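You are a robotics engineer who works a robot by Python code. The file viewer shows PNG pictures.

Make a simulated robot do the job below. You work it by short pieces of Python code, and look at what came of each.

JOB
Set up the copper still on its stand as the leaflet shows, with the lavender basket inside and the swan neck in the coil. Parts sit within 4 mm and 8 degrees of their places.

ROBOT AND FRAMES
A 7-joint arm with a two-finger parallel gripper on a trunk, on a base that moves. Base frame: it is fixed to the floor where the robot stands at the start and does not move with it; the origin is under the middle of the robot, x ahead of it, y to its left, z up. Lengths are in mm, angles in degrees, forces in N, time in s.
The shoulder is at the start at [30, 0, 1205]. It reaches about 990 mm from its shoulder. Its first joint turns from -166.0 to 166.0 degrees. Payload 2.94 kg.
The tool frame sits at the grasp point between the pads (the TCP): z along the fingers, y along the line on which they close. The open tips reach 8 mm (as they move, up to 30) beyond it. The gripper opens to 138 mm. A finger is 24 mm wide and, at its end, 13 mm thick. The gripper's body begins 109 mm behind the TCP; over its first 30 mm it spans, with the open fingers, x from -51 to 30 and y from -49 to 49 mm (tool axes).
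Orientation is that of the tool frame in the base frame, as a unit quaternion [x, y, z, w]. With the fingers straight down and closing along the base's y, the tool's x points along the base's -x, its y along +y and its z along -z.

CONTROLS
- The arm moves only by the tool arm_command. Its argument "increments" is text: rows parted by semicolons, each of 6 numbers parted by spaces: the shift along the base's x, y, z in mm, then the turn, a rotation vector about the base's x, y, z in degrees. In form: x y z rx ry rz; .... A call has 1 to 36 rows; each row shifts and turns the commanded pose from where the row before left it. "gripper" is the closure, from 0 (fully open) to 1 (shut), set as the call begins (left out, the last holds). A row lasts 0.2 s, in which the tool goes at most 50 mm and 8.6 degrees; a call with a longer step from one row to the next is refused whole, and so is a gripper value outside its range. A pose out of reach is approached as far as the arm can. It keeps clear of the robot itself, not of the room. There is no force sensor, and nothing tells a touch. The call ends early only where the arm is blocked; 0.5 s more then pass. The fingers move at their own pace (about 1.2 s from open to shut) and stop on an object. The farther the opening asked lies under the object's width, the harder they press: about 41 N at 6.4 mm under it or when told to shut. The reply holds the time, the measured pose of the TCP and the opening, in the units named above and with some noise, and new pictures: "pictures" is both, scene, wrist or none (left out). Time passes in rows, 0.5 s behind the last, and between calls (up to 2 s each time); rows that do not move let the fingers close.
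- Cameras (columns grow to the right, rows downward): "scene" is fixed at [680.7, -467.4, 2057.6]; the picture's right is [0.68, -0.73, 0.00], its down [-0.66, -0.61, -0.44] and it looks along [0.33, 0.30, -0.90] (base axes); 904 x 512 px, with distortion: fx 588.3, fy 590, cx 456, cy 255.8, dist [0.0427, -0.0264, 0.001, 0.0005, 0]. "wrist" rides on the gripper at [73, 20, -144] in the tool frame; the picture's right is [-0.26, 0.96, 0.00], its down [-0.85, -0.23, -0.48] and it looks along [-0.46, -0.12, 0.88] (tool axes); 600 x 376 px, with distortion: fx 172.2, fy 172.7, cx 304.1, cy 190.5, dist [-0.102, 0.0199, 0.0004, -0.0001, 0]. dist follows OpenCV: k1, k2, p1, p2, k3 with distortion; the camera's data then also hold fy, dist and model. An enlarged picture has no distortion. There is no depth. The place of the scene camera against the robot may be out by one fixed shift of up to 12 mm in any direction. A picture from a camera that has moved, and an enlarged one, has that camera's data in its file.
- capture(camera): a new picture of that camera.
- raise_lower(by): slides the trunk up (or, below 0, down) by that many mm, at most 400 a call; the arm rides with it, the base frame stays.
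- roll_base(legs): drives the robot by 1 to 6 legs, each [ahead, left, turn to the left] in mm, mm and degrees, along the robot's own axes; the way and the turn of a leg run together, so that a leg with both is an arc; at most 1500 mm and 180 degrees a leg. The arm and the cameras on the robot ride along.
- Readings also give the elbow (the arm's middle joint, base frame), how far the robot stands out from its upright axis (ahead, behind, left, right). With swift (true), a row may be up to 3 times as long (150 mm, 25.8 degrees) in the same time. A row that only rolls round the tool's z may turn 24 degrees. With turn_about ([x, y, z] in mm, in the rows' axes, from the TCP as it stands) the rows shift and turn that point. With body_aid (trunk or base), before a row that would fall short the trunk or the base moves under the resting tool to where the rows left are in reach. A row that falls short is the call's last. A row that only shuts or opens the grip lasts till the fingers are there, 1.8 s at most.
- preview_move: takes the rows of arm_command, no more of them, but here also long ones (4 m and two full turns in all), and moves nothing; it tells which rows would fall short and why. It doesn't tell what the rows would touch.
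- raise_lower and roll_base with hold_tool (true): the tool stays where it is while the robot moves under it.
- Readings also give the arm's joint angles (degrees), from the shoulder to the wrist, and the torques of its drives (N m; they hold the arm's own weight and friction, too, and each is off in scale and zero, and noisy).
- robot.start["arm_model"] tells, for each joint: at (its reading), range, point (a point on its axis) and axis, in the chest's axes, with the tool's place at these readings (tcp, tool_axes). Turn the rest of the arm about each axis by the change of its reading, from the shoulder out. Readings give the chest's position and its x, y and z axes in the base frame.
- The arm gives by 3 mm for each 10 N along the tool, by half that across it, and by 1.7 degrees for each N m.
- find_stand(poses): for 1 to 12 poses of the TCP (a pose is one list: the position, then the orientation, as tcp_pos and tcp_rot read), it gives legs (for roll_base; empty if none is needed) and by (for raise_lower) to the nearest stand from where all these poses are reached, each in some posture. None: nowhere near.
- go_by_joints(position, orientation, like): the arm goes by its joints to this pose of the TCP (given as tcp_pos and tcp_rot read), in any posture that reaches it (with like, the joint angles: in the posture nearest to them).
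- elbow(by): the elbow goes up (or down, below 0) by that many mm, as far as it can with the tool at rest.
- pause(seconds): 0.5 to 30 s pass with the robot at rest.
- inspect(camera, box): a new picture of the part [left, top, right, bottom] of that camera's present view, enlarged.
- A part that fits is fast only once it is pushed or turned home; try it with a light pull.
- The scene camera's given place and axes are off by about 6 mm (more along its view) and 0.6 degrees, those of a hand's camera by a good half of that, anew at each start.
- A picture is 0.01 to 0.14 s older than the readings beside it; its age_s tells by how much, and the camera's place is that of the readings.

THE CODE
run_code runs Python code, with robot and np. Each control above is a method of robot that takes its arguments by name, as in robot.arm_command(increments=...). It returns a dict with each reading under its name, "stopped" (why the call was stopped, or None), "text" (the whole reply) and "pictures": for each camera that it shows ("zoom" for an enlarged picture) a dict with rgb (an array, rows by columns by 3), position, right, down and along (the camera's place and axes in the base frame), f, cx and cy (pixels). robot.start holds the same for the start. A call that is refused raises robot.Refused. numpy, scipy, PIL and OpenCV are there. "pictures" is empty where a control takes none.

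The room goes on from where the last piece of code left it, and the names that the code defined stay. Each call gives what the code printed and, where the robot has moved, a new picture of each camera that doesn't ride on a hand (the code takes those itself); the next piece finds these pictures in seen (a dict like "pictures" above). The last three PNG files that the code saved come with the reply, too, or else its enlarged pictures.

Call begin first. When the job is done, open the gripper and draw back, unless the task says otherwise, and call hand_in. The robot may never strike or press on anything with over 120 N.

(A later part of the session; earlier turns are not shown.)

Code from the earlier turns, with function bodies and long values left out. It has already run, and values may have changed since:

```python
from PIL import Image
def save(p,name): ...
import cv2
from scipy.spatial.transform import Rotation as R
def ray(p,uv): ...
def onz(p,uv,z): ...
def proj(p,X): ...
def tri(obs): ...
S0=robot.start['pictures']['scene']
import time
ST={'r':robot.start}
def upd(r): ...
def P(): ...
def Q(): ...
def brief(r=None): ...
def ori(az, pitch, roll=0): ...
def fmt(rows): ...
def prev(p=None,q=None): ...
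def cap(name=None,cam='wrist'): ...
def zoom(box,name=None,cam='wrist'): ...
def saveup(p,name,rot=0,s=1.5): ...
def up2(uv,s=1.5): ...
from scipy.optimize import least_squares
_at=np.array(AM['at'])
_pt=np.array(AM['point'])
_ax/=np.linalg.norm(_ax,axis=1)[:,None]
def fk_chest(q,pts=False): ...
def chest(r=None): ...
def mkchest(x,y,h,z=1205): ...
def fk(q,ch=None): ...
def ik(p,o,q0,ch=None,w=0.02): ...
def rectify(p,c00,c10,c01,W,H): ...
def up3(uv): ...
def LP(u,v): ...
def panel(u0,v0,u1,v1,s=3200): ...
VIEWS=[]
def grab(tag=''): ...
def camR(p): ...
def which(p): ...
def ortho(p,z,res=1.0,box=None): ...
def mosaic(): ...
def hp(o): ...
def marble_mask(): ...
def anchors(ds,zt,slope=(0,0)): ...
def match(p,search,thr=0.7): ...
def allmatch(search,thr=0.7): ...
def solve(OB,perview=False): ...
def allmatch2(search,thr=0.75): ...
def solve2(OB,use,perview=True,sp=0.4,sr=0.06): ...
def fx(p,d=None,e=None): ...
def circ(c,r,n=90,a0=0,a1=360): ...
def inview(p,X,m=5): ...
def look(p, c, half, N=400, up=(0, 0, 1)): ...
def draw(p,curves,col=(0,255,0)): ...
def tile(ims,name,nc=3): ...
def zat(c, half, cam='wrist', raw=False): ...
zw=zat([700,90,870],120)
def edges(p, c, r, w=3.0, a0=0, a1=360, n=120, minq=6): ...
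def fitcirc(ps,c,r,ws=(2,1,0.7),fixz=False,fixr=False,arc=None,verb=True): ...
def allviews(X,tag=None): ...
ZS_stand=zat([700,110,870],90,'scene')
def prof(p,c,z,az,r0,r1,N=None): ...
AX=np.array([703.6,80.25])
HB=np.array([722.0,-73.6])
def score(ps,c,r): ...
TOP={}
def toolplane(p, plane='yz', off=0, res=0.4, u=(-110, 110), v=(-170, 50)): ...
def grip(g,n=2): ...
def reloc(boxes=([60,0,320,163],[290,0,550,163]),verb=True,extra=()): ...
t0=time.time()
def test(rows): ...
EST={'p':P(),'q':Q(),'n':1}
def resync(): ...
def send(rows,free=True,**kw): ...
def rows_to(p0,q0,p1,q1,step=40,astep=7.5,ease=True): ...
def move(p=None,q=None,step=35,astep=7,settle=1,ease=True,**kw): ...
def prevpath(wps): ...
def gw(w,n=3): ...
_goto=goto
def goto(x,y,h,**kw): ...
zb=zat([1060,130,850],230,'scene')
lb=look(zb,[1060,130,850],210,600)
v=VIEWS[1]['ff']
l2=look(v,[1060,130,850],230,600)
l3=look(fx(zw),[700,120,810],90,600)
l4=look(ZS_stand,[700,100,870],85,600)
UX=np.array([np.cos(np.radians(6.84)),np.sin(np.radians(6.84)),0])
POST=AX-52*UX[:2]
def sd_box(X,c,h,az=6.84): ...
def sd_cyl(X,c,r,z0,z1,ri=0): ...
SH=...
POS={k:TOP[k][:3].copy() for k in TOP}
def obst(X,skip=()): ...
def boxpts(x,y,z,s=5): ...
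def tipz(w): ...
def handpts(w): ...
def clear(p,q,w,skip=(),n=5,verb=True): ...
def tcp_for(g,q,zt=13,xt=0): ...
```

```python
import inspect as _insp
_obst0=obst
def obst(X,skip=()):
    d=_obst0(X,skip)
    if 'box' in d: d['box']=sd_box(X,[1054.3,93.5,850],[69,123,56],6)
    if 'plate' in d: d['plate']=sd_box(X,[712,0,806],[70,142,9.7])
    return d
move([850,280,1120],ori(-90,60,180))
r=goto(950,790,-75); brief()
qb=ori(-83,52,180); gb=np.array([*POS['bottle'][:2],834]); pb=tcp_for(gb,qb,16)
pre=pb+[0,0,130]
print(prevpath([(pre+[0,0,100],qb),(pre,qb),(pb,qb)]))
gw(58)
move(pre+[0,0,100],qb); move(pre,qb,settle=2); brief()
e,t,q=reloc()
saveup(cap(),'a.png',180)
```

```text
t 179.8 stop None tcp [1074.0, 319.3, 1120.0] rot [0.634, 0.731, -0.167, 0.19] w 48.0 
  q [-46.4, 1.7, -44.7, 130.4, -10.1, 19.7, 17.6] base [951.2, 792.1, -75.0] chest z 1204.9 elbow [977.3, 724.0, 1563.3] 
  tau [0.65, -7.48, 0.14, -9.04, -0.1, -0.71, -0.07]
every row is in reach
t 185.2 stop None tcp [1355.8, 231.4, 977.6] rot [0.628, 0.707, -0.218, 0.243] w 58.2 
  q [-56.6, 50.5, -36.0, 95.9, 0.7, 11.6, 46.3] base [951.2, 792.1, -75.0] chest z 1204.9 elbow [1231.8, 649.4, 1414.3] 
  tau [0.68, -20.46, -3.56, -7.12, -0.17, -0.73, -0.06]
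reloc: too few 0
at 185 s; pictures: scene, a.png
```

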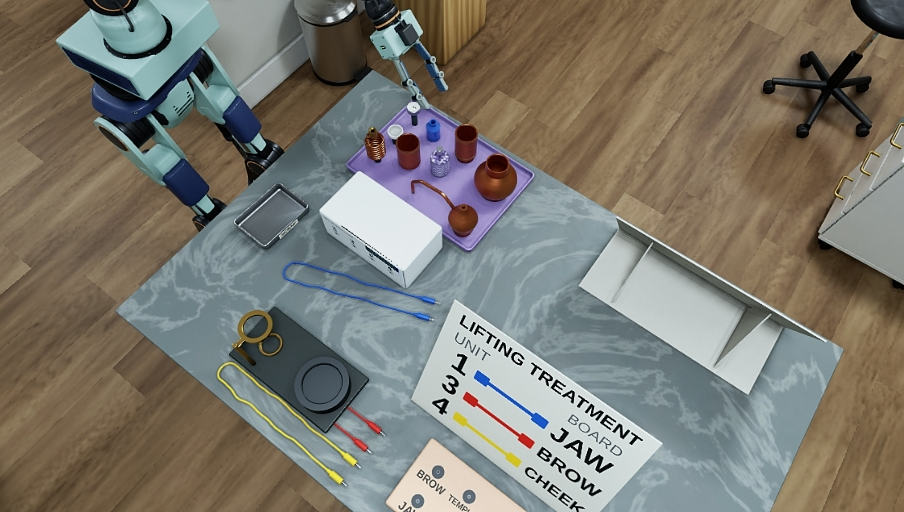

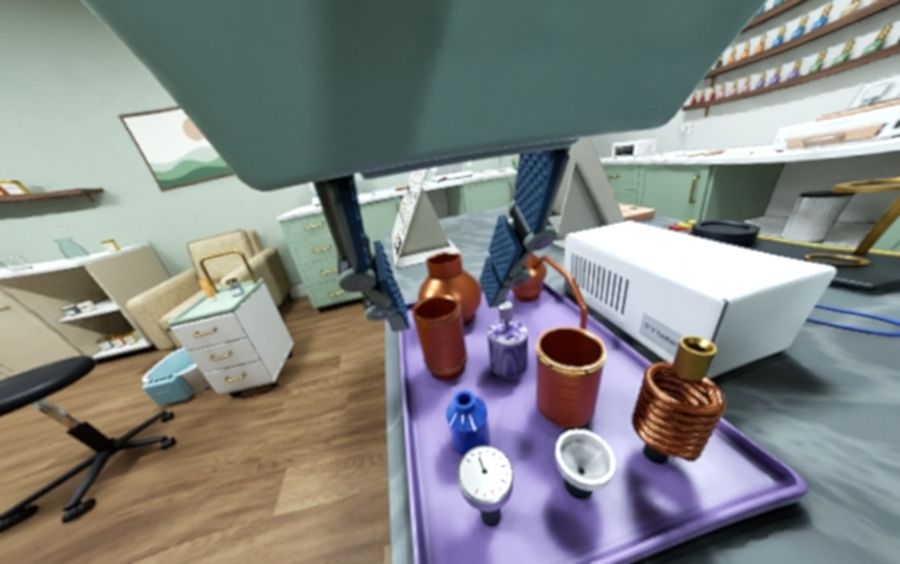

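```python
move(pb+[0,0,60],qb,step=20,settle=2); brief()
def sideview(p,c,z0=795,z1=930,half=45,res=0.2,grid=True):
    # picture laid on the upright plane through the axis c that faces the camera
    c=np.array(c[:2],float);a=c-p['position'][:2];a/=np.linalg.norm(a);rt=np.array([a[1],-a[0]])
    us,zs=np.meshgrid(np.arange(-half,half,res),np.arange(z1,z0,-res))
    X=np.stack([c[0]+us*rt[0],c[1]+us*rt[1],zs],-1).reshape(-1,3);uv=proj(p,X).reshape(us.shape+(2,)).astype(np.float32)
    im=cv2.remap(np.asarray(p['rgb']),uv[...,0],uv[...,1],cv2.INTER_CUBIC)
    if not grid: return im
    ov=im.copy()
    for u in range(-100,101,10): cv2.line(ov,(int((u+half)/res),0),(int((u+half)/res),im.shape[0]),(255,0,0) if u==0 else (255,255,255),1)
    for z in range(700,1400,10): cv2.line(ov,(0,int((z1-z)/res)),(im.shape[1],int((z1-z)/res)),(255,255,0) if z%50==0 else (255,255,255),1)
    im=cv2.addWeighted(im,.7,ov,.3,0)
    for z in range(700,1400,20): cv2.putText(im,str(z),(2,int((z1-z)/res)-2),0,0.4,(0,255,0),1)
    return im
SV1={k:zat([TOP[k][0],TOP[k][1],(TOP[k][2]+803)/2],(TOP[k][2]-803)/2+18) for k in TOP}
tile([draw(look(SV1[k],[TOP[k][0],TOP[k][1],(TOP[k][2]+803)/2],(TOP[k][2]-803)/2+15,420),[circ(TOP[k],TOP[k][3]),np.array([[*TOP[k][:2],803]])]) for k in TOP],'a.png',3)
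```

```text
t 186.9 stop None tcp [1357.6, 234.2, 906.5] rot [0.624, 0.71, -0.216, 0.245] w 58.2 
  q [-55.6, 58.9, -34.3, 94.7, 2.8, 5.1, 48.1] base [951.2, 792.1, -75.0] chest z 1204.9 elbow [1254.7, 640.8, 1365.6] 
  tau [1.04, -21.34, -3.62, -6.65, -0.15, -0.58, -0.15]
at 187 s; pictures: scene, a.png
```

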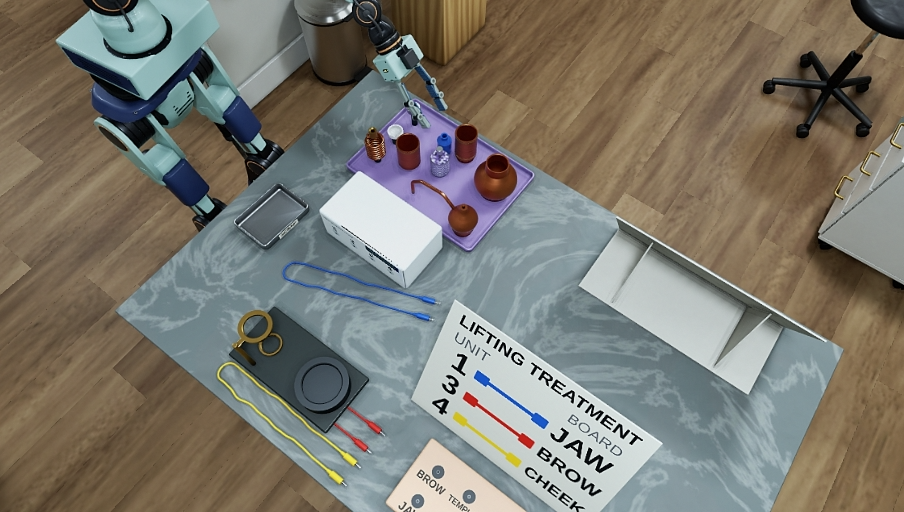

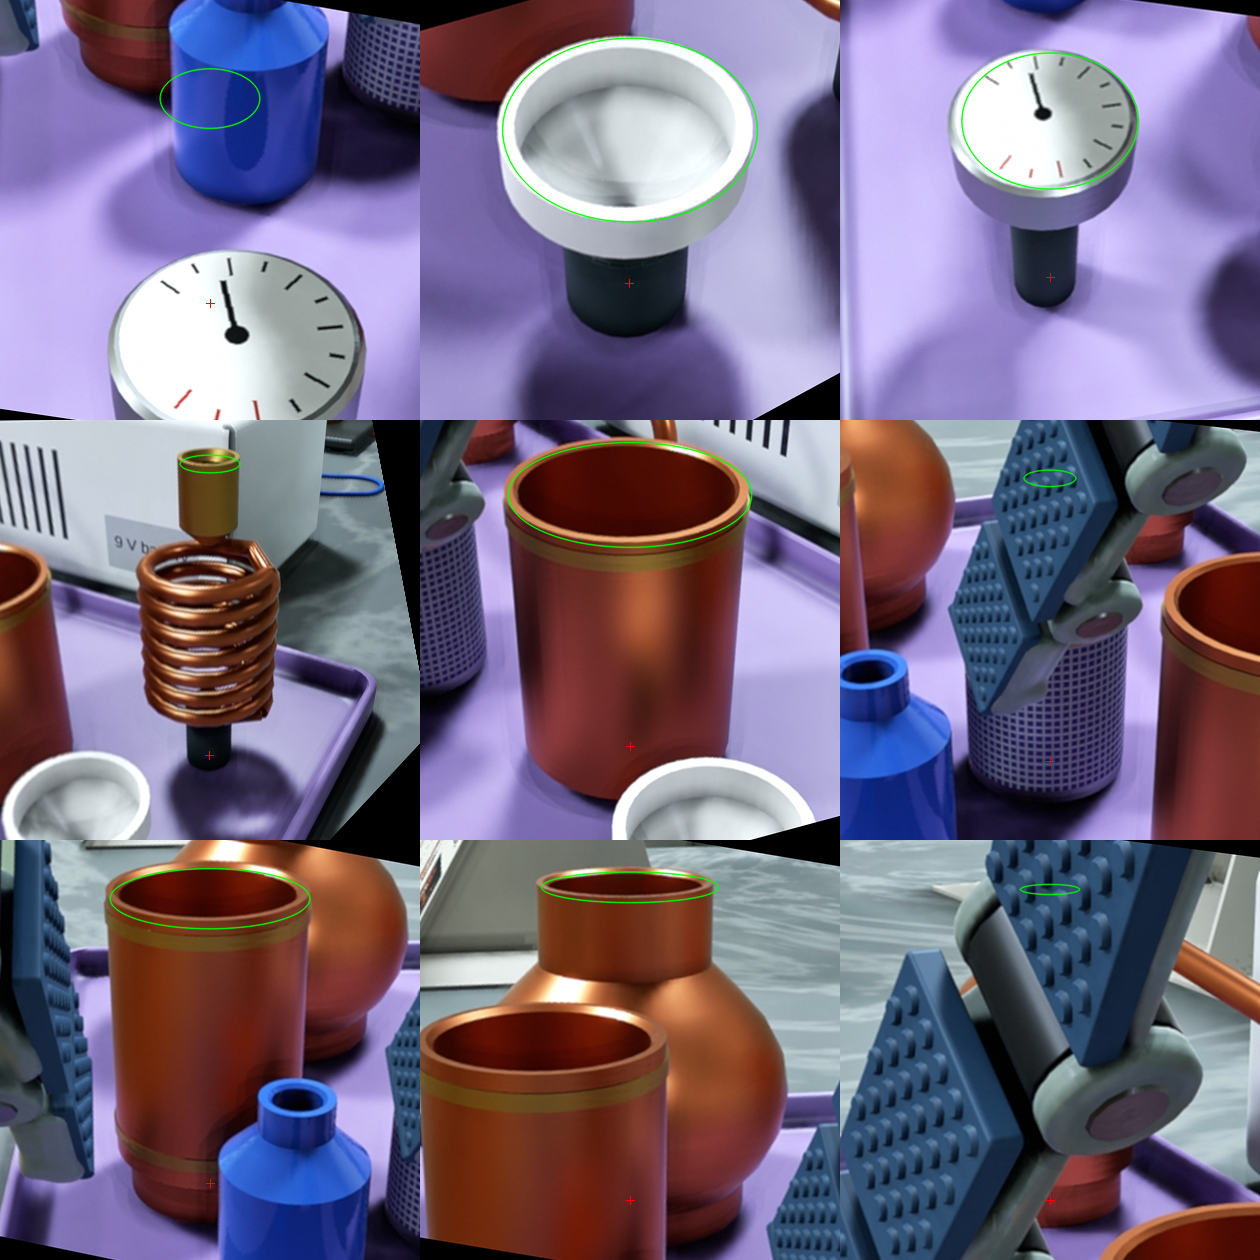

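```python
upd(robot.pause(seconds=1.0))
zs=zat([1320,190,840],130,'scene'); zw_=zat([1340,175,835],60)
a=look(zs,[1320,190,840],120,640); b=look(zw_,[1340,175,835],55,640)
cs=[circ(TOP[k],TOP[k][3]) for k in TOP]
tile([draw(a,cs),draw(b,cs)],'a.png',2); brief()
```

```text
t 187.9 stop None tcp [1357.6, 234.0, 906.6] rot [0.625, 0.709, -0.216, 0.244] w 58.2 
  q [-55.5, 58.9, -34.3, 94.7, 2.8, 5.1, 48.1] base [951.2, 792.1, -75.0] chest z 1204.9 elbow [1257.0, 638.6, 1366.8] 
  tau [0.78, -20.85, -3.89, -6.54, -0.1, -0.65, -0.05]
at 188 s; pictures: scene, a.png
```

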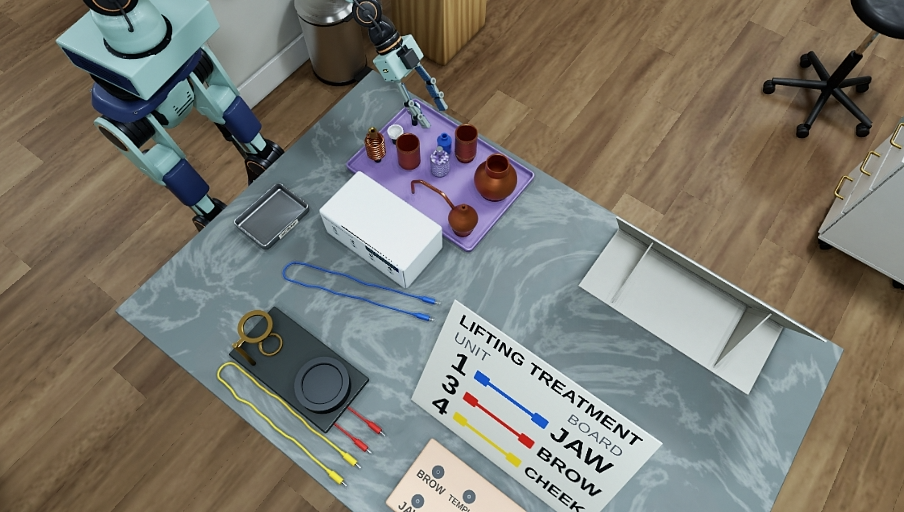

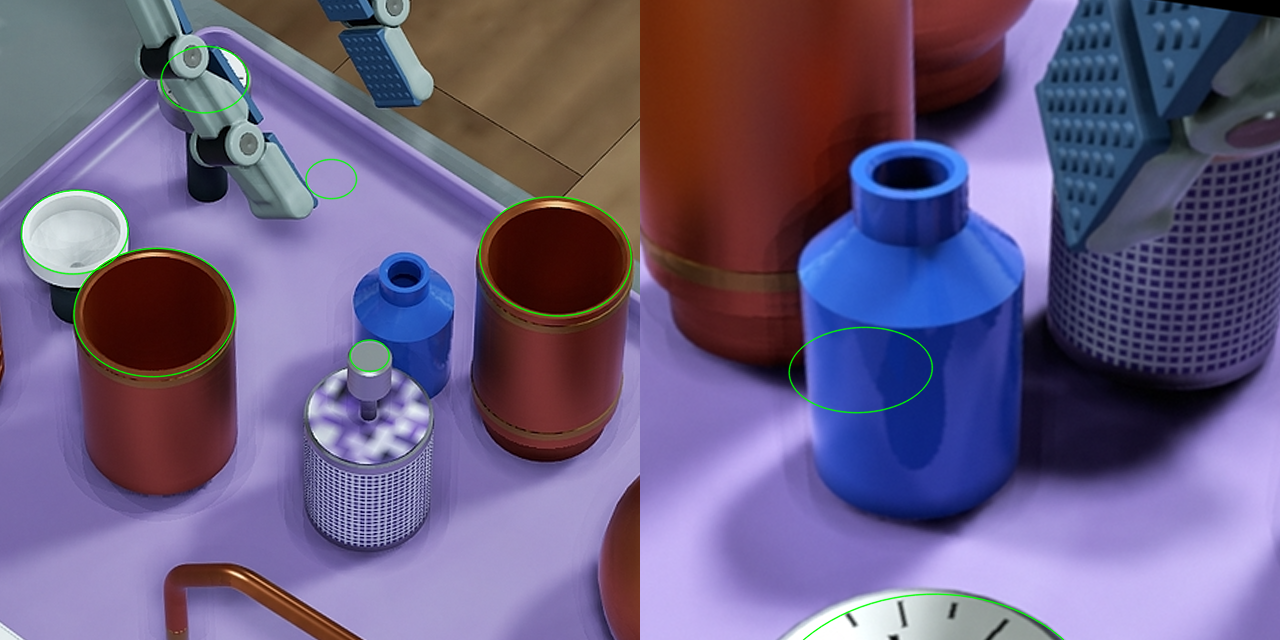

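```python
c=onz(a,(404,273),861.7); B=fitcirc([zs],c,9.5,ws=(1.2,.8,.6),fixz=True,arc=(80,280)); 
print(B[:2]-TOP['bottle'][:2]); TOP['bottle']=B; POS['bottle']=B[:3].copy()
res=[]
for az in range(-150,-19,10):
    for th in (45,50,55):
        q=ori(az,th,180); p=tcp_for([*B[:2],834],q,17)
        sk=['bottle','tray','table']
        c1=clear(p,q,50,sk,verb=False)[0]; c2=clear(p,q,37,sk,verb=False)[0]
        res.append((min(c1,c2),az,th))
for x in sorted(res,reverse=True)[:10]: print(x)
```

```text
circle [1346.57  172.28  861.7     9.45] n 120 med 0.01
[-11.7  -50.93]
((1.2, 'fing', 'column'), -100, 55)
((1.0, 'fing', 'column'), -100, 50)
((0.9, 'fing', 'column'), -100, 45)
((0.4, 'fing', 'basket'), -90, 55)
((0.3, 'fing', 'basket'), -90, 50)
((0.2, 'fing', 'basket'), -90, 45)
((-0.9, 'fing', 'basket'), -80, 55)
((-0.9, 'fing', 'basket'), -80, 50)
((-1.0, 'fing', 'basket'), -80, 45)
((-3.2, 'fing', 'basket'), -70, 55)
at 188 s; pictures: none, as the robot has not moved
```

```python
res=[]
for az in (-110,-105,-100,-95):
    for th in (40,45,50):
        for zt,xt in [(22,-4),(24,-5),(20,-6)]:
            q=ori(az,th,180); p=tcp_for([*B[:2],836],q,zt,xt)
            s_=(30-zt)*np.cos(np.radians(th))+(12.5+xt)*np.sin(np.radians(th))
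            sk=['bottle']
            c1=clear(p,q,47,sk,verb=False)[:2]; c2=clear(p,q,37,sk,verb=False)[0]
            res.append((min(c1[0],c2),c1[1],az,th,zt,xt,round(s_,1)))
for x in sorted(res,reverse=True)[:14]: print(x)
q=ori(-135,45,180);clear(tcp_for([*AX,848.7],q,22,-4),q,49);clear(tcp_for([*AX,860],q,22,-4),q,37)
```

```text
((10.3, 'fing', 'basket'), (12.3, 'fing', 'column'), -95, 40, 24, -5, np.float64(9.4))
((10.2, 'fing', 'basket'), (12.1, 'fing', 'column'), -95, 45, 24, -5, np.float64(9.5))
((10.1, 'fing', 'basket'), (12.1, 'fing', 'column'), -95, 50, 24, -5, np.float64(9.6))
((9.5, 'fing', 'column'), (13.0, 'fing', 'basket'), -100, 40, 24, -5, np.float64(9.4))
((9.4, 'fing', 'column'), (12.9, 'fing', 'basket'), -100, 45, 24, -5, np.float64(9.5))
((9.3, 'fing', 'column'), (12.8, 'fing', 'basket'), -100, 50, 24, -5, np.float64(9.6))
((8.5, 'fing', 'basket'), (10.2, 'fing', 'column'), -95, 50, 20, -6, np.float64(11.4))
((8.3, 'fing', 'basket'), (10.1, 'fing', 'column'), -95, 40, 22, -4, np.float64(11.6))
((8.3, 'fing', 'basket'), (10.0, 'fing', 'column'), -95, 50, 22, -4, np.float64(11.7))
((8.3, 'fing', 'basket'), (10.0, 'fing', 'column'), -95, 45, 22, -4, np.float64(11.7))
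((8.3, 'fing', 'basket'), (10.0, 'fing', 'column'), -95, 45, 20, -6, np.float64(11.7))
((8.1, 'fing', 'basket'), (9.8, 'fing', 'column'), -95, 40, 20, -6, np.float64(11.8))
((7.5, 'fing', 'column'), (11.1, 'fing', 'basket'), -100, 50, 20, -6, np.float64(11.4))
((7.3, 'fing', 'column'), (10.9, 'fing', 'basket'), -100, 40, 22, -4, np.float64(11.6))
[(11.8, 'fing', 'lowring'), (15.8, 'fing', 'plate'), (24.3, 'fing', 'post'), (28.5, 'fing', 'ring'), (32.8, 'fing', 'table')]
[(19.0, 'fing', 'ring'), (23.0, 'fing', 'lowring'), (24.2, 'fing', 'post'), (27.0, 'fing', 'plate'), (44.0, 'fing', 'table')]
at 188 s; pictures: none, as the robot has not moved
```

```python
def pathclear(wps,w,skip=(),n=6,held=None):
    p,q=EST['p'],EST['q'];worst={}
    for a,b in wps:
        rv=(b*q.inv()).as_rotvec();m=int(max(n,np.linalg.norm(np.array(a)-p)/25))
        for s in np.linspace(0,1,m+1)[1:]:
            pp=p+s*(np.array(a)-p);qq=R.from_rotvec(rv*s)*q
            for d,nm,k in clear(pp,qq,w,skip,verb=False)[:4]: worst[(nm,k)]=min(worst.get((nm,k),1e9),d)
            if held is not None:
                for k,d in obst(qq.apply(held)+pp,skip).items(): worst[('held',k)]=min(worst.get(('held',k),1e9),round(float(d.min()),1))
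        p,q=np.array(a,float),b
    o=sorted((d,)+k for k,d in worst.items())[:6]; print('path',o); return o
qb=ori(-97,45,180); gb=np.array([*B[:2],831]); pb=tcp_for(gb,qb,22,-4)
w1=pb+[0,0,70]+np.array([2,16,0]); w2=pb+[0,0,30]+np.array([1.2,10,0])
pathclear([(w1,qb),(w2,qb),(pb,qb)],48)
gw(48); move(w1,qb,step=15); move(w2,qb,step=10,settle=2); brief()
zs=zat([1340,170,840],70,'scene'); zw_=zat([*B[:2],840],55)
a=look(zs,[1340,170,840],65,600); b=look(zw_,[*B[:2],840],50,600)
cs=[circ(TOP[k],TOP[k][3]) for k in TOP]
tile([draw(a,cs),draw(b,cs)],'a.png',2)
```

```text
path [(5.5, 'fing', 'bottle'), (9.0, 'fing', 'column'), (9.1, 'fing', 'basket'), (10.8, 'fing', 'tray'), (17.9, 'fing', 'cup'), (47.4, 'fing', 'therm')]
t 192.6 stop None tcp [1349.1, 200.5, 872.9] rot [0.691, 0.613, -0.286, 0.255] w 47.8 
  q [-63.4, 75.8, -48.0, 83.9, 12.3, 12.9, 64.2] base [951.2, 792.1, -75.0] chest z 1204.9 elbow [1302.2, 667.1, 1271.6] 
  tau [0.86, -21.99, -5.4, -4.48, -0.28, -0.58, -0.13]
at 193 s; pictures: scene, a.png
```

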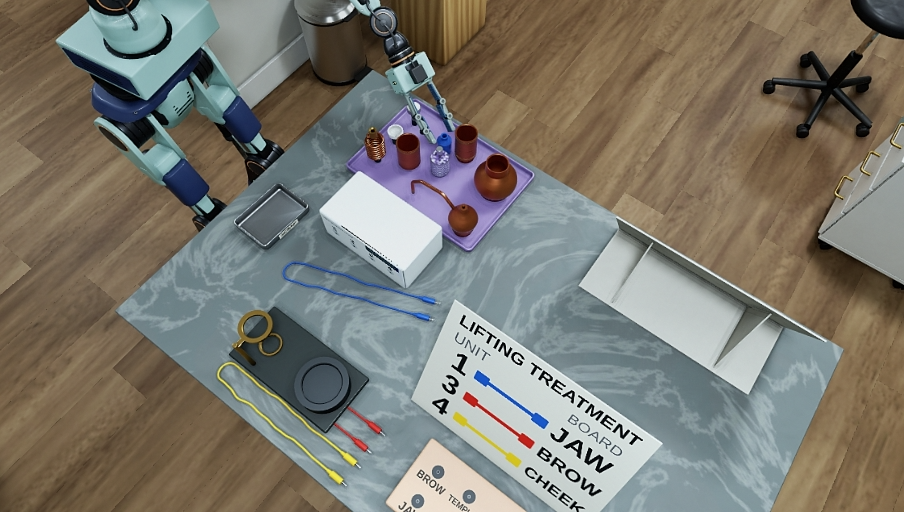

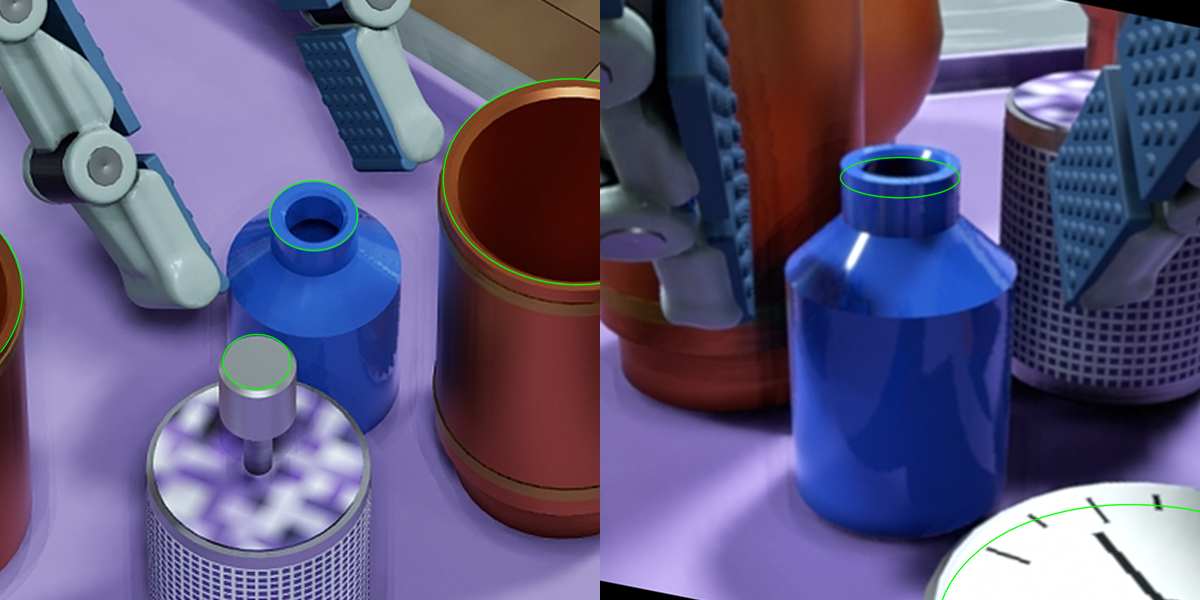

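```python
move(pb+[0,0,1.5],qb,step=8,settle=2); brief()
zw1=zat([*B[:2],840],55)
gw(40,2); r=gw(30,4); brief()
zs=zat([1340,170,840],70,'scene'); zw_=zat([*B[:2],840],55)
a=look(zs,[1340,170,840],65,500); b=look(zw_,[*B[:2],835],50,500)
tile([draw(look(zw1,[*B[:2],835],50,500),cs),draw(b,cs),draw(a,cs)],'a.png',3)
```

```text
t 194.3 stop None tcp [1347.7, 190.2, 844.4] rot [0.691, 0.613, -0.286, 0.255] w 48.1 
  q [-61.5, 79.7, -47.5, 80.6, 13.1, 12.3, 65.1] base [951.2, 792.1, -75.0] chest z 1204.9 elbow [1301.5, 652.7, 1246.1] 
  tau [0.63, -22.46, -5.59, -4.17, -0.25, -0.48, -0.1]
t 196.5 stop None tcp [1348.2, 190.6, 845.1] rot [0.691, 0.614, -0.285, 0.254] w 37.5 
  q [-61.5, 79.7, -47.5, 80.4, 13.1, 12.4, 65.1] base [951.2, 792.1, -75.0] chest z 1204.9 elbow [1301.5, 652.7, 1246.1] 
  tau [0.67, -21.99, -5.6, -4.52, -0.21, -0.5, -0.07]
at 197 s; pictures: scene, a.png
```

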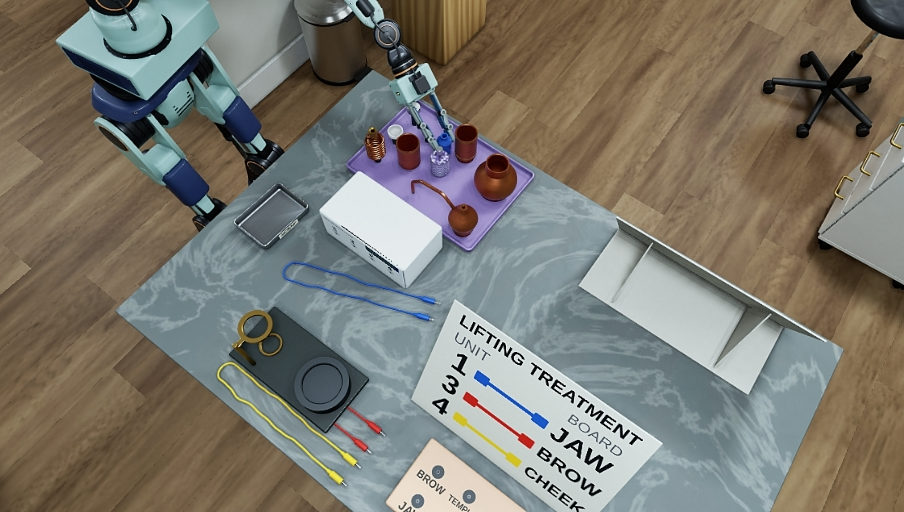

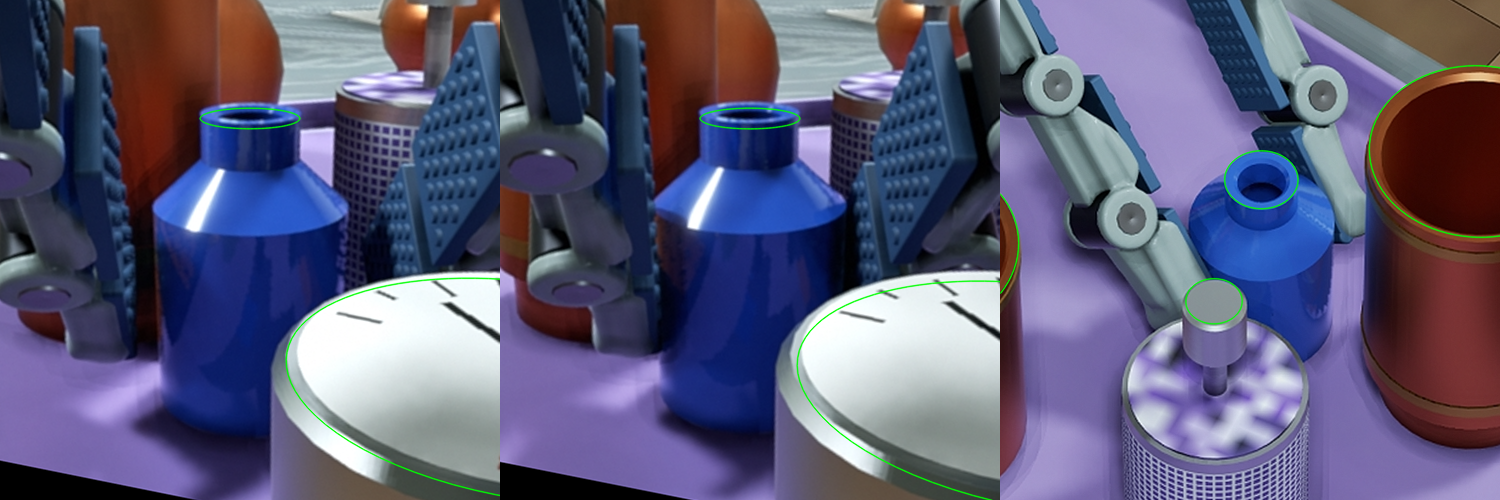

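```python
HELD={}
def sethold(name,top,axis=(0,0,1)):
    HELD.clear(); HELD.update(name=name,top=Q().inv().apply(np.array(top,float)-P()),ax=Q().inv().apply(axis))
def heldpts(name=None):
    name=name or HELD['name'];ax=HELD['ax'];u=np.cross(ax,[0,1,0]);u/=np.linalg.norm(u);v=np.cross(ax,u);a=np.linspace(0,6.283,24)[:,None]
    return np.vstack([HELD['top']+ax*z+r*(np.cos(a)*u+np.sin(a)*v) for r,z0,z1 in SH[name] for z in np.linspace(z0,z1,max(2,int((z0-z1)/8)))])
def tcp_held(top,q): return np.array(top,float)-q.apply(HELD['top'])
def dirv(az): return np.array([np.cos(np.radians(az)),np.sin(np.radians(az)),0])
sethold('bottle',B[:3]+[0,0,1.0]); print(HELD)
qs=ori(-135,45,180)
w=[(EST['p']+[0,0,30],qb),(EST['p']+[0,20,190],qb),(tcp_held([900,250,1050],ori(-115,45,180)),ori(-115,45,180)),(tcp_held([*AX,1020],qs)-75*dirv(-135),qs),(tcp_held([*AX,890],qs)-75*dirv(-135),qs)]
pathclear(w,37,['bottle'],held=heldpts()); print(prevpath(w))
move(*w[0],step=10); move(*w[1],step=30); brief()
zw_=zat(P()+Q().apply(HELD['top'])-[0,0,30],50); tp=P()+Q().apply(HELD['top'])
Image.fromarray(draw(look(zw_,tp-[0,0,30],42,700),[circ(tp,9.5),circ(tp-[0,0,60],18.5),circ(tp-[0,0,20],19)])).save('a.png')
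```

```text
{'name': 'bottle', 'top': array([-25.45,   0.54,   0.5 ]), 'ax': array([-0.71,  0.  , -0.71])}
path [(5.7, 'held', 'tray'), (8.8, 'fing', 'column'), (10.0, 'held', 'table'), (10.8, 'held', 'column'), (11.3, 'fing', 'basket'), (15.3, 'held', 'plate')]
every row is in reach
t 200.1 stop None tcp [1349.0, 209.4, 1034.8] rot [0.693, 0.611, -0.287, 0.253] w 37.5 
  q [-67.7, 56.9, -53.2, 90.1, 7.6, 22.6, 57.0] base [951.2, 792.1, -75.0] chest z 1204.9 elbow [1265.3, 699.2, 1382.6] 
  tau [0.45, -19.77, -5.79, -6.76, -0.39, -0.72, -0.02]
at 200 s; pictures: scene, a.png
```

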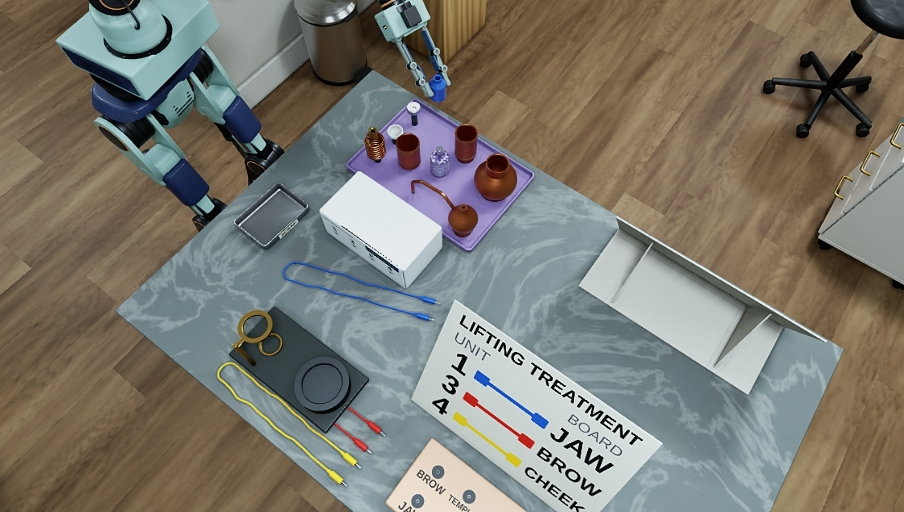

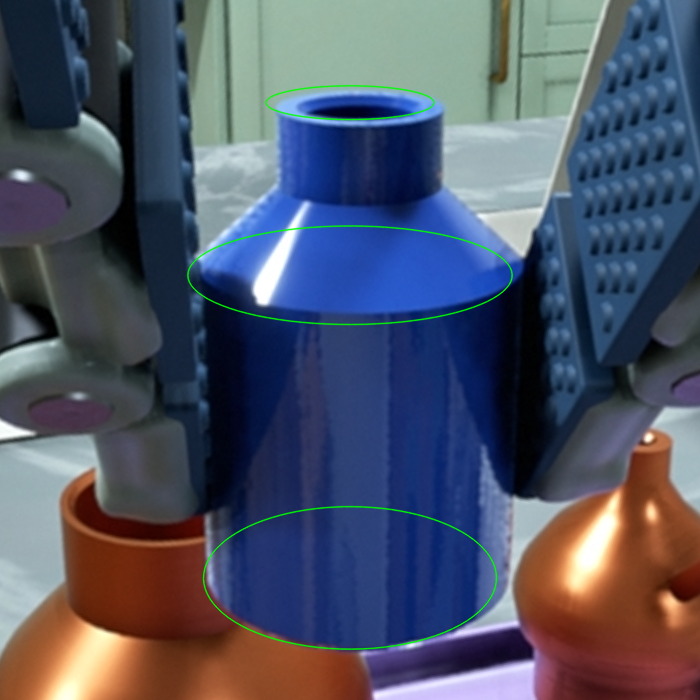

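```python
HELD['top']=HELD['top']+np.array([0.3,-1.2,0.3])
move(*w[2]); move(*w[3]); move(tcp_held([*AX,890],qs)-75*dirv(-135),qs,step=20,settle=2); brief()
pathclear([(tcp_held([*AX,890],qs),qs)],37.5,['bottle'],held=heldpts())
saveup(cap(),'b.png',180)
move(tcp_held([*AX,890],qs),qs,step=12,settle=3); brief()
e,t,q=reloc()
zs=zat([*AX,860],70,'scene'); zw_=zat([*AX,850],60,raw=True)
tp=t+q.apply(HELD['top']);print(tp)
cs=[circ(tp,9.5),circ(tp-[0,0,60],19),circ([*AX,819.7],25),circ([*AX,935.7],34)]
tile([draw(look(zs,[*AX,860],60,600),cs),draw(look(fx(zw_,e=e),[*AX,850],52,600),cs)],'a.png',2)
```

```text
t 208.2 stop None tcp [768.7, 144.8, 872.2] rot [0.853, 0.354, -0.354, 0.147] w 37.5 
  q [-9.9, 67.1, -40.8, 100.9, 6.3, -7.9, 53.8] base [951.2, 792.1, -75.0] chest z 1204.9 elbow [1080.1, 443.1, 1322.9] 
  tau [0.89, -20.65, -4.85, -4.66, 0.05, -0.73, -0.11]
path [(11.3, 'held', 'lowring'), (15.2, 'held', 'plate'), (18.8, 'fing', 'ring'), (23.0, 'fing', 'lowring'), (24.2, 'fing', 'post'), (27.0, 'fing', 'plate')]
t 210.6 stop None tcp [717.6, 91.8, 871.9] rot [0.853, 0.354, -0.354, 0.147] w 37.5 
  q [1.0, 69.7, -37.4, 86.7, 3.0, -2.1, 50.8] base [951.2, 792.1, -75.0] chest z 1204.9 elbow [1021.2, 421.9, 1305.7] 
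  tau [0.69, -22.87, -4.73, -5.84, -0.02, -0.72, -0.08]
reloc n 23 med 0.18 dtcp [-0.1  -0.17 -0.4 ] drot [-0.02 -0.04 -0.04]
[704.08  79.14 888.73]
at 211 s; pictures: scene, b.png, a.png
```

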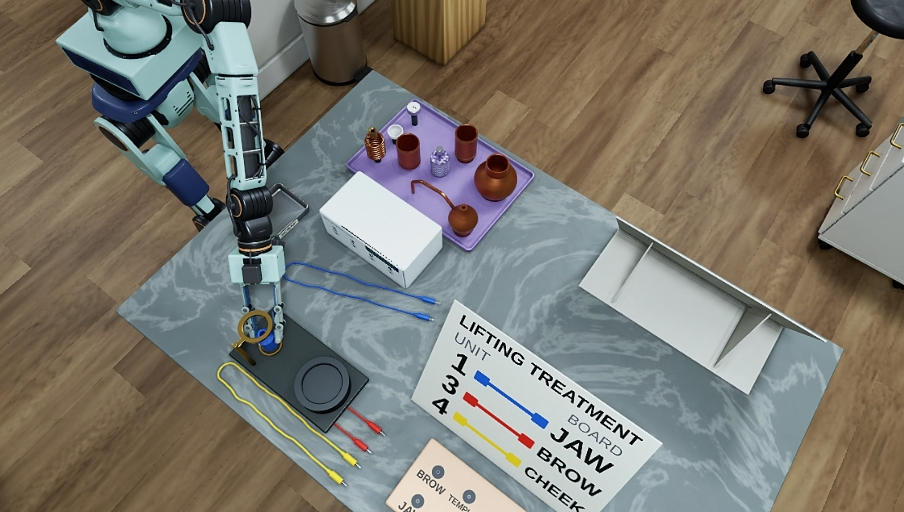

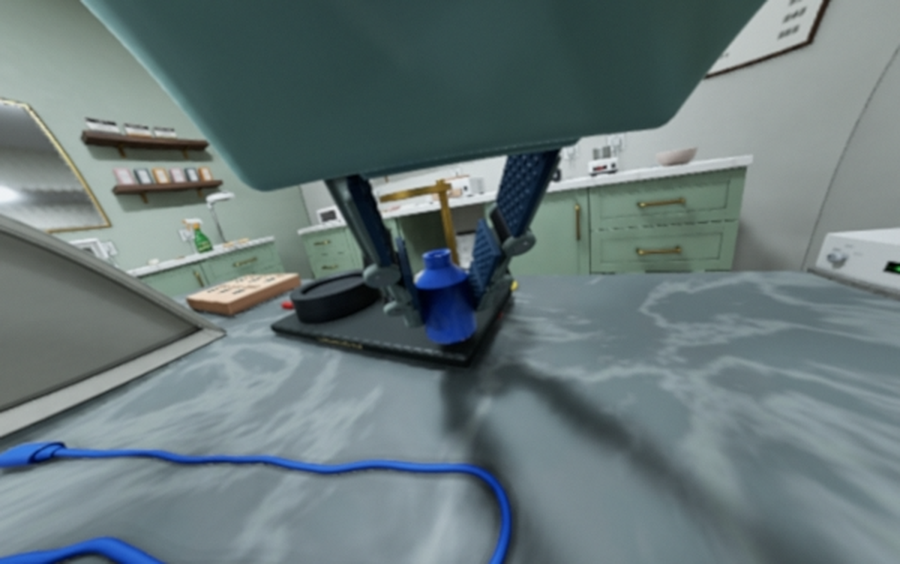

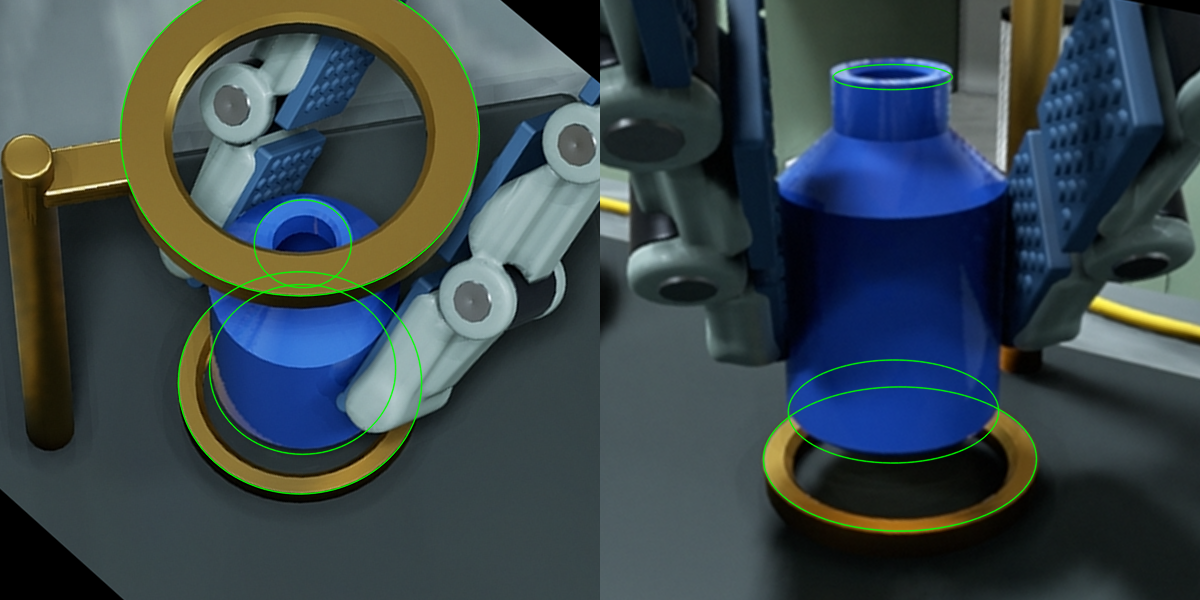

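```python
def jac(q,pt):
    c,C=chest();M=np.eye(3);t=np.zeros(3);J=[]
    for i in range(7):
        o=c+C.apply(M@_pt[i]+t);a=C.apply(M@_ax[i]);J.append(np.cross(a,pt-o)/1000)
        Ri=R.from_rotvec(_ax[i]*np.radians(q[i]-_at[i])).as_matrix();t=t+M@(_pt[i]-Ri@_pt[i]);M=M@Ri
    return np.array(J)
SIG=np.array([.25,.35,.25,.25,.04,.04,.04])
def tau(n=3):
    T=[ST['r']['joint torques']]
    for i in range(n-1): T.append(upd(robot.pause(seconds=0.5))['joint torques'])
    return np.mean(T,0)
def force(t,t0,pt=None):
    J=jac(ST['r']['joint angles'],P()+Q().apply([0,0,15]) if pt is None else pt)
    return -np.linalg.lstsq(J/SIG[:,None],(t-t0)/SIG,rcond=None)[0]
def heldtop(): return P()+Q().apply(HELD['top'])
def lower(zs_,xy,q,t0=None,fmax=8,step=4):
    # sets the held part's top at the heights zs_ in turn; stops when it is borne up
    for z in zs_:
        move(tcp_held([xy[0],xy[1],z],q),q,step=step,ease=False,settle=1,free=False); t=tau(2)
        if t0 is None: t0=t
        F=force(t,t0); print('z',z,'top read',heldtop(),'F',F,'w',ST['r']['width'])
        if F[2]>fmax or np.linalg.norm(F)>2.5*fmax: print('touch'); break
    return t0
t0=lower([886,883,880,877.5,875.5,874],AX,qs,fmax=4)
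zs=zat([*AX,850],70,'scene'); zw_=zat([*AX,845],60)
tp=np.array([*AX,875.2])
cs=[circ(tp,9.5),circ([*AX,819.7],25)]
tile([draw(look(zs,[*AX,850],50,600),cs),draw(look(zw_,[*AX,845],45,600),cs)],'a.png',2)
```

```text
z 886 top read [705.    79.29 885.54] F [-0. -0. -0.] w 36.7
z 883 top read [704.3   80.29 882.54] F [-0.02  0.04  0.1 ] w 36.7
z 880 top read [702.7   79.59 880.44] F [0.42 0.69 0.92] w 36.7
z 877.5 top read [703.35  80.16 876.18] F [0.11 0.51 0.44] w 36.7
z 875.5 top read [702.75  80.46 875.18] F [0.16 0.4  0.32] w 36.7
z 874 top read [702.82  80.49 874.76] F [0.12 0.26 2.07] w 36.7
at 217 s; pictures: scene, a.png
```

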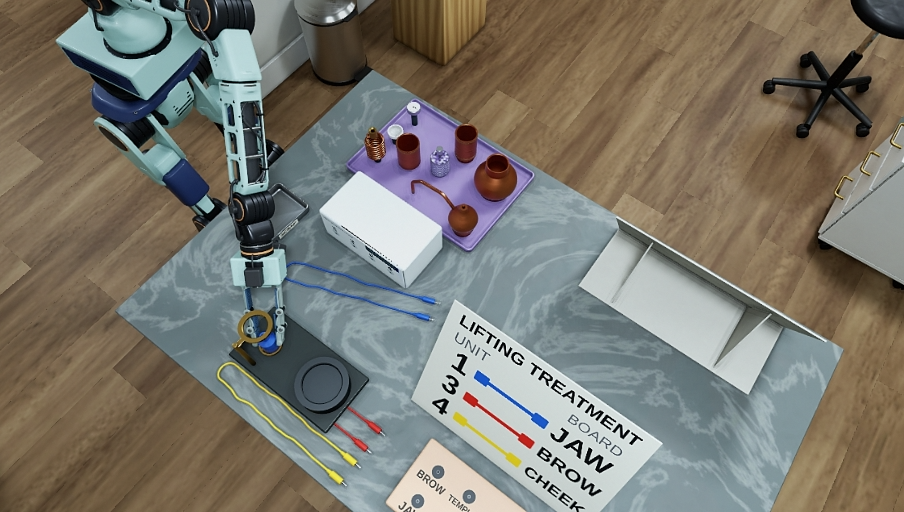

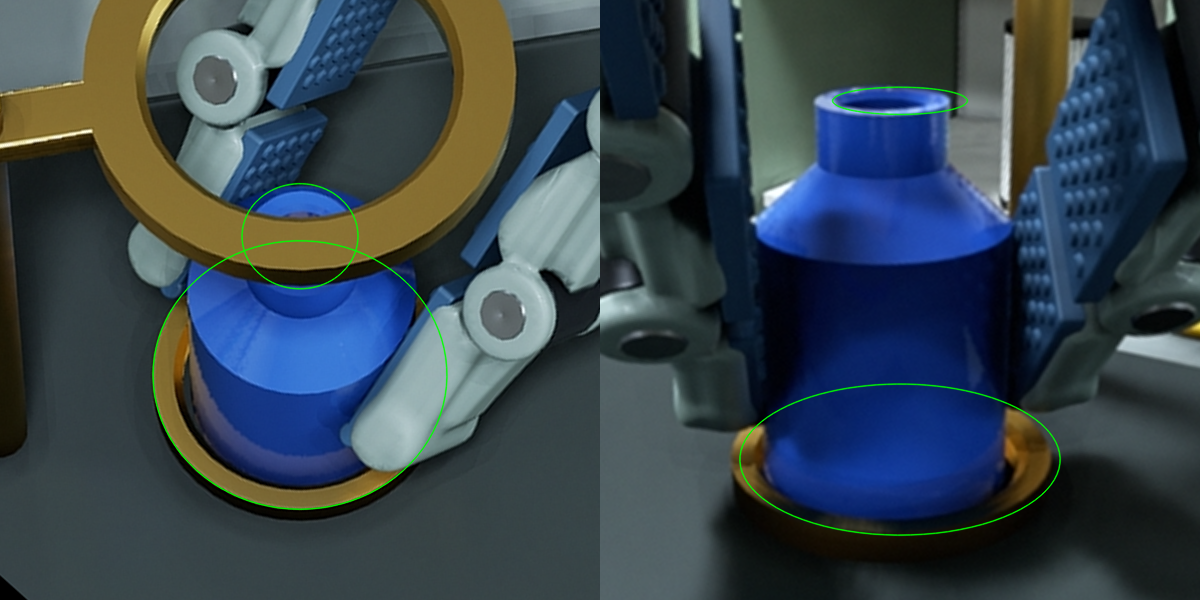

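```python
gw(41,3); gw(52,3)
POS['bottle']=np.array([*AX,875.]); HELD.clear()
p0=EST['p'].copy()
pathclear([(p0-75*dirv(-135)+[0,0,15],qs)],52)
move(p0-75*dirv(-135)+[0,0,15],qs,step=12,settle=2)
def locate(ps,circles,e0=None,ws=(2.0,1.0,0.7),verb=True):
    # pose error of the hand camera from circles of known place: (centre, r, arc about the direction to the camera or None)
    e=np.zeros(6) if e0 is None else e0.copy()
    for w_ in ws:
        D=[]
        for p in ps:
            pf=fx(p,e=e)
            for c,r_,arc in circles:
                az=np.degrees(np.arctan2(pf['position'][1]-c[1],pf['position'][0]-c[0]));a0,a1=(0,360) if arc is None else (az+arc[0],az+arc[1])
                t,pt,Nn,sc=edges(pf,c,r_,w_,a0,a1,n=80)
                if len(t)>5: t=np.radians(t);D.append((p,np.stack([c[0]+r_*np.cos(t),c[1]+r_*np.sin(t),np.full(len(t),c[2])],1),pt,Nn,sc))
        def f(e): return np.concatenate([((proj(fx(p,e=e),X)-pt)*Nn).sum(1)/sc for p,X,pt,Nn,sc in D]+[e[:3]/0.8*.25,e[3:]/0.06*.25])
        s=least_squares(f,e,loss='cauchy',f_scale=0.25);e=s.x
    if verb: print('locate',e,'med',np.median(np.abs(s.fun)).round(2),len(s.fun))
    return e
zs=zat([*AX,850],60,'scene'); zr=zat([*AX,870],80,raw=True); e,t,q=reloc()
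zw_=fx(zr,e=e)
bt=fitcirc([zs,zw_],[*AX,875],9.5,ws=(1.5,1,.6),arc=(95,265)); 
sh=fitcirc([zs,zw_],[*AX,857],18.8,ws=(1.5,1,.6),arc=(-85,85))
cs=[circ(bt,9.5),circ([*AX,819.7],25),circ(sh,sh[3])]
tile([draw(look(zs,[*AX,850],50,600),cs),draw(look(zw_,[*AX,870],72,600),cs)],'a.png',2)
```

```text
path [(6.9, 'fing', 'bottle'), (11.7, 'fing', 'lowring'), (13.8, 'fing', 'plate'), (30.8, 'fing', 'table')]
reloc n 46 med 0.13 dtcp [-0.14  0.71  0.21] drot [ 0.02  0.03 -0.07]
circle [704.95  80.36 875.27   9.19] n 195 med 0.09
circle [703.89  79.41 856.61  18.98] n 233 med 0.01
at 221 s; pictures: scene, a.png
```

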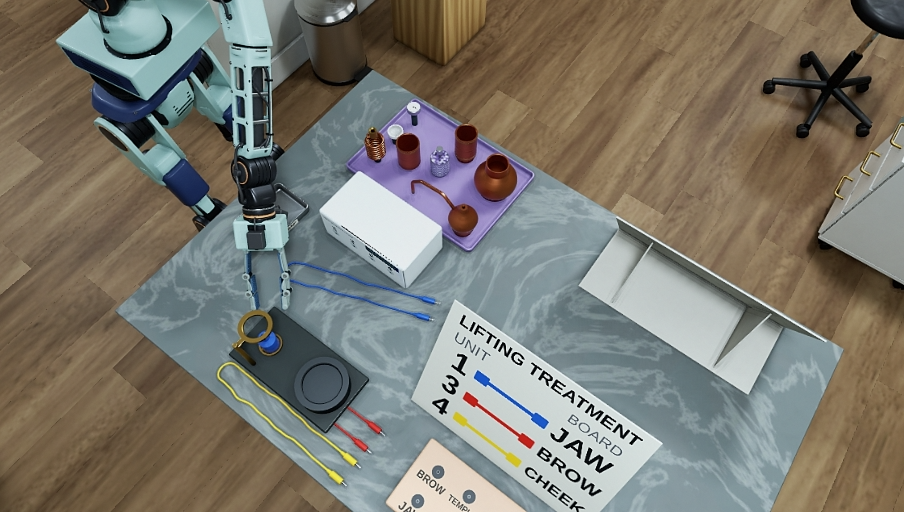

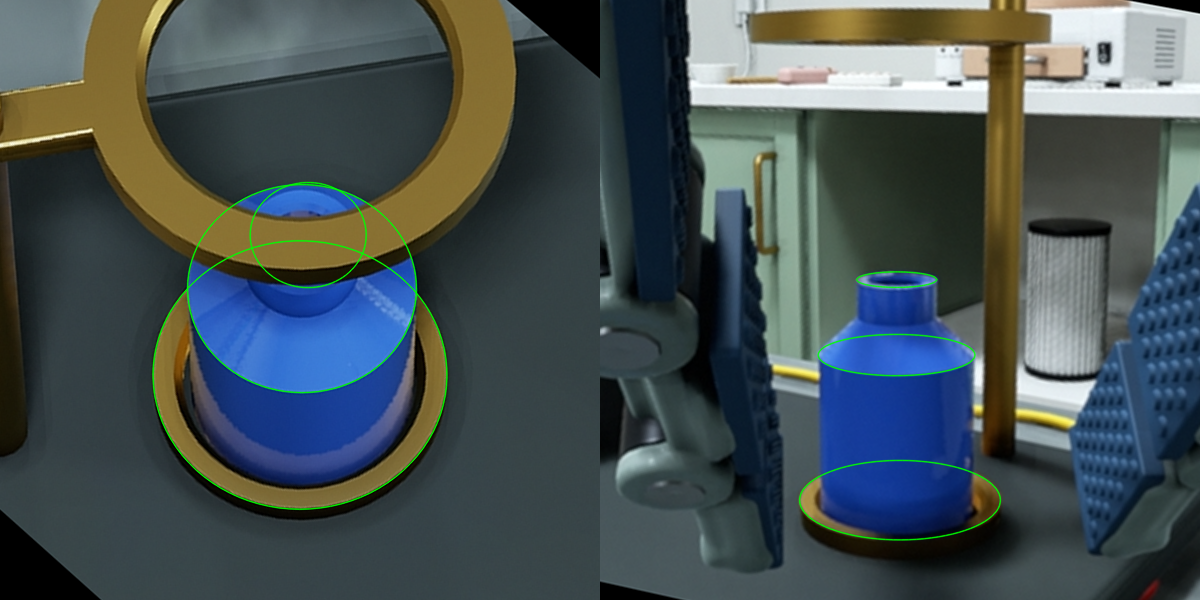

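```python
POS['bottle']=np.array([703.9,79.4,874.8]); SH['bottle']=[(9.5,0,-10),(14,-10,-14),(19,-14,-59)]
Image.fromarray(sideview(zw_,AX,800,950,65,0.2)).save('a.png')
_obst1=obst
def obst(X,skip=()):
    d=_obst1(X,skip)
    if 'ring' in d: d['ring']=np.minimum(sd_cyl(X,AX,34,928.7,935.7,23.7),sd_box(X,[*(AX-42*UX[:2]),932.2],[10,5,3.5]))
    return d
F=TOP['funnel']
for th in (8,10,12,15):
  for zt,dz in [(20,-9),(20,-11)]:
    q=ori(-83,th,0); p=tcp_for([F[0],F[1],F[2]+dz],q,zt); print(th,zt,dz); clear(p,q,52,['funnel'],n=4)
    q=ori(-135,th,0); clear(tcp_for([*AX,917+dz],q,zt),q,40,['funnel'],n=3)
qf=ori(-83,12,0); qf2=ori(-135,12,0)
up1=np.array([790,165,1030.])
w=[(up1,qs),(np.array([900,200,1050.]),ori(-115,35,90)),(np.array([1050,230,1050.]),ori(-100,20,0)),(np.array([1275,320,1000.]),qf),(np.array([1275,320,842.]),qf),(np.array([1277,301,842.]),qf),(np.array([1277,301,1000.]),qf),(np.array([1000,250,1030.]),ori(-110,12,0)),(np.array([770,150,1000.]),qf2),(np.array([770,150,910.]),qf2),(np.array([718,94,890.]),qf2)]
print(prevpath(w))
for p_,q_ in w[3:]: print(ik(p_,q_,[-40,60,-30,100,-60,30,-100]))
```

```text
8 20 -9
[(5.0, 'fing', 'coil'), (6.8, 'body', 'table'), (12.9, 'fing', 'trayrim'), (15.0, 'fing', 'holder_funnel')]
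[(2.8, 'fing', 'ring'), (22.3, 'fing', 'bottle'), (24.3, 'fing', 'post')]
8 20 -11
[(4.8, 'body', 'table'), (5.0, 'fing', 'coil'), (10.9, 'fing', 'trayrim'), (15.0, 'fing', 'holder_funnel')]
[(4.8, 'fing', 'ring'), (20.6, 'fing', 'bottle'), (24.3, 'fing', 'post')]
10 20 -9
[(4.7, 'fing', 'coil'), (11.9, 'body', 'table'), (13.8, 'fing', 'trayrim'), (15.0, 'fing', 'holder_funnel')]
[(1.9, 'fing', 'ring'), (22.1, 'fing', 'bottle'), (23.9, 'fing', 'post')]
10 20 -11
[(4.7, 'fing', 'coil'), (9.9, 'body', 'table'), (11.8, 'fing', 'trayrim'), (15.0, 'fing', 'holder_funnel')]
[(3.9, 'fing', 'ring'), (20.4, 'fing', 'bottle'), (23.9, 'fing', 'post')]
12 20 -9
[(4.4, 'fing', 'coil'), (14.6, 'fing', 'trayrim'), (15.0, 'fing', 'holder_funnel'), (15.1, 'fing', 'therm')]
[(1.0, 'fing', 'ring'), (21.8, 'fing', 'bottle'), (23.5, 'fing', 'post')]
12 20 -11
[(4.4, 'fing', 'coil'), (12.6, 'fing', 'trayrim'), (15.0, 'body', 'table'), (15.0, 'fing', 'holder_funnel')]
[(3.0, 'fing', 'ring'), (20.1, 'fing', 'bottle'), (23.5, 'fing', 'post')]
15 20 -9
[(3.9, 'fing', 'coil'), (14.5, 'fing', 'therm'), (15.0, 'fing', 'holder_funnel'), (15.6, 'fing', 'trayrim')]
[(-0.3, 'fing', 'ring'), (21.4, 'fing', 'bottle'), (23.0, 'fing', 'post')]
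15 20 -11
[(3.9, 'fing', 'coil'), (13.7, 'fing', 'trayrim'), (14.6, 'fing', 'therm'), (15.0, 'fing', 'holder_funnel')]
[(1.5, 'fing', 'ring'), (19.7, 'fing', 'bottle'), (23.0, 'fing', 'post')]
every row is in reach
(array([ -50.99,   51.1 ,   -8.53,  129.09, -127.36,   72.62,    4.02]), np.float64(0.02417016945080643))
(array([ -54.98,   78.59,  -11.11,  111.89, -123.78,   74.07,   14.85]), np.float64(0.022974795844159207))
(array([ -52.32,   78.49,  -11.24,  109.99, -126.02,   73.46,   13.39]), np.float64(0.022863733830478673))
(array([ -48.29,   51.34,   -8.42,  126.98, -129.55,   71.66,    2.73]), np.float64(0.024117572228863453))
(array([ -27.74,   46.03,  -16.19,  138.15, -131.63,   71.08,   10.13]), np.float64(0.02795017744073674))
(array([  -6.37,   57.83,  -24.87,  112.73, -126.58,   54.26,    3.29]), np.float64(0.029016139181249727))
(array([  -7.36,   72.52,  -25.22,  104.83, -123.72,   55.37,    9.88]), np.float64(0.02830997917813062))
(array([   0.83,   78.18,  -26.08,   90.48, -126.12,   50.17,    5.53]), np.float64(0.029021941199242576))
at 221 s; pictures: scene, a.png
```

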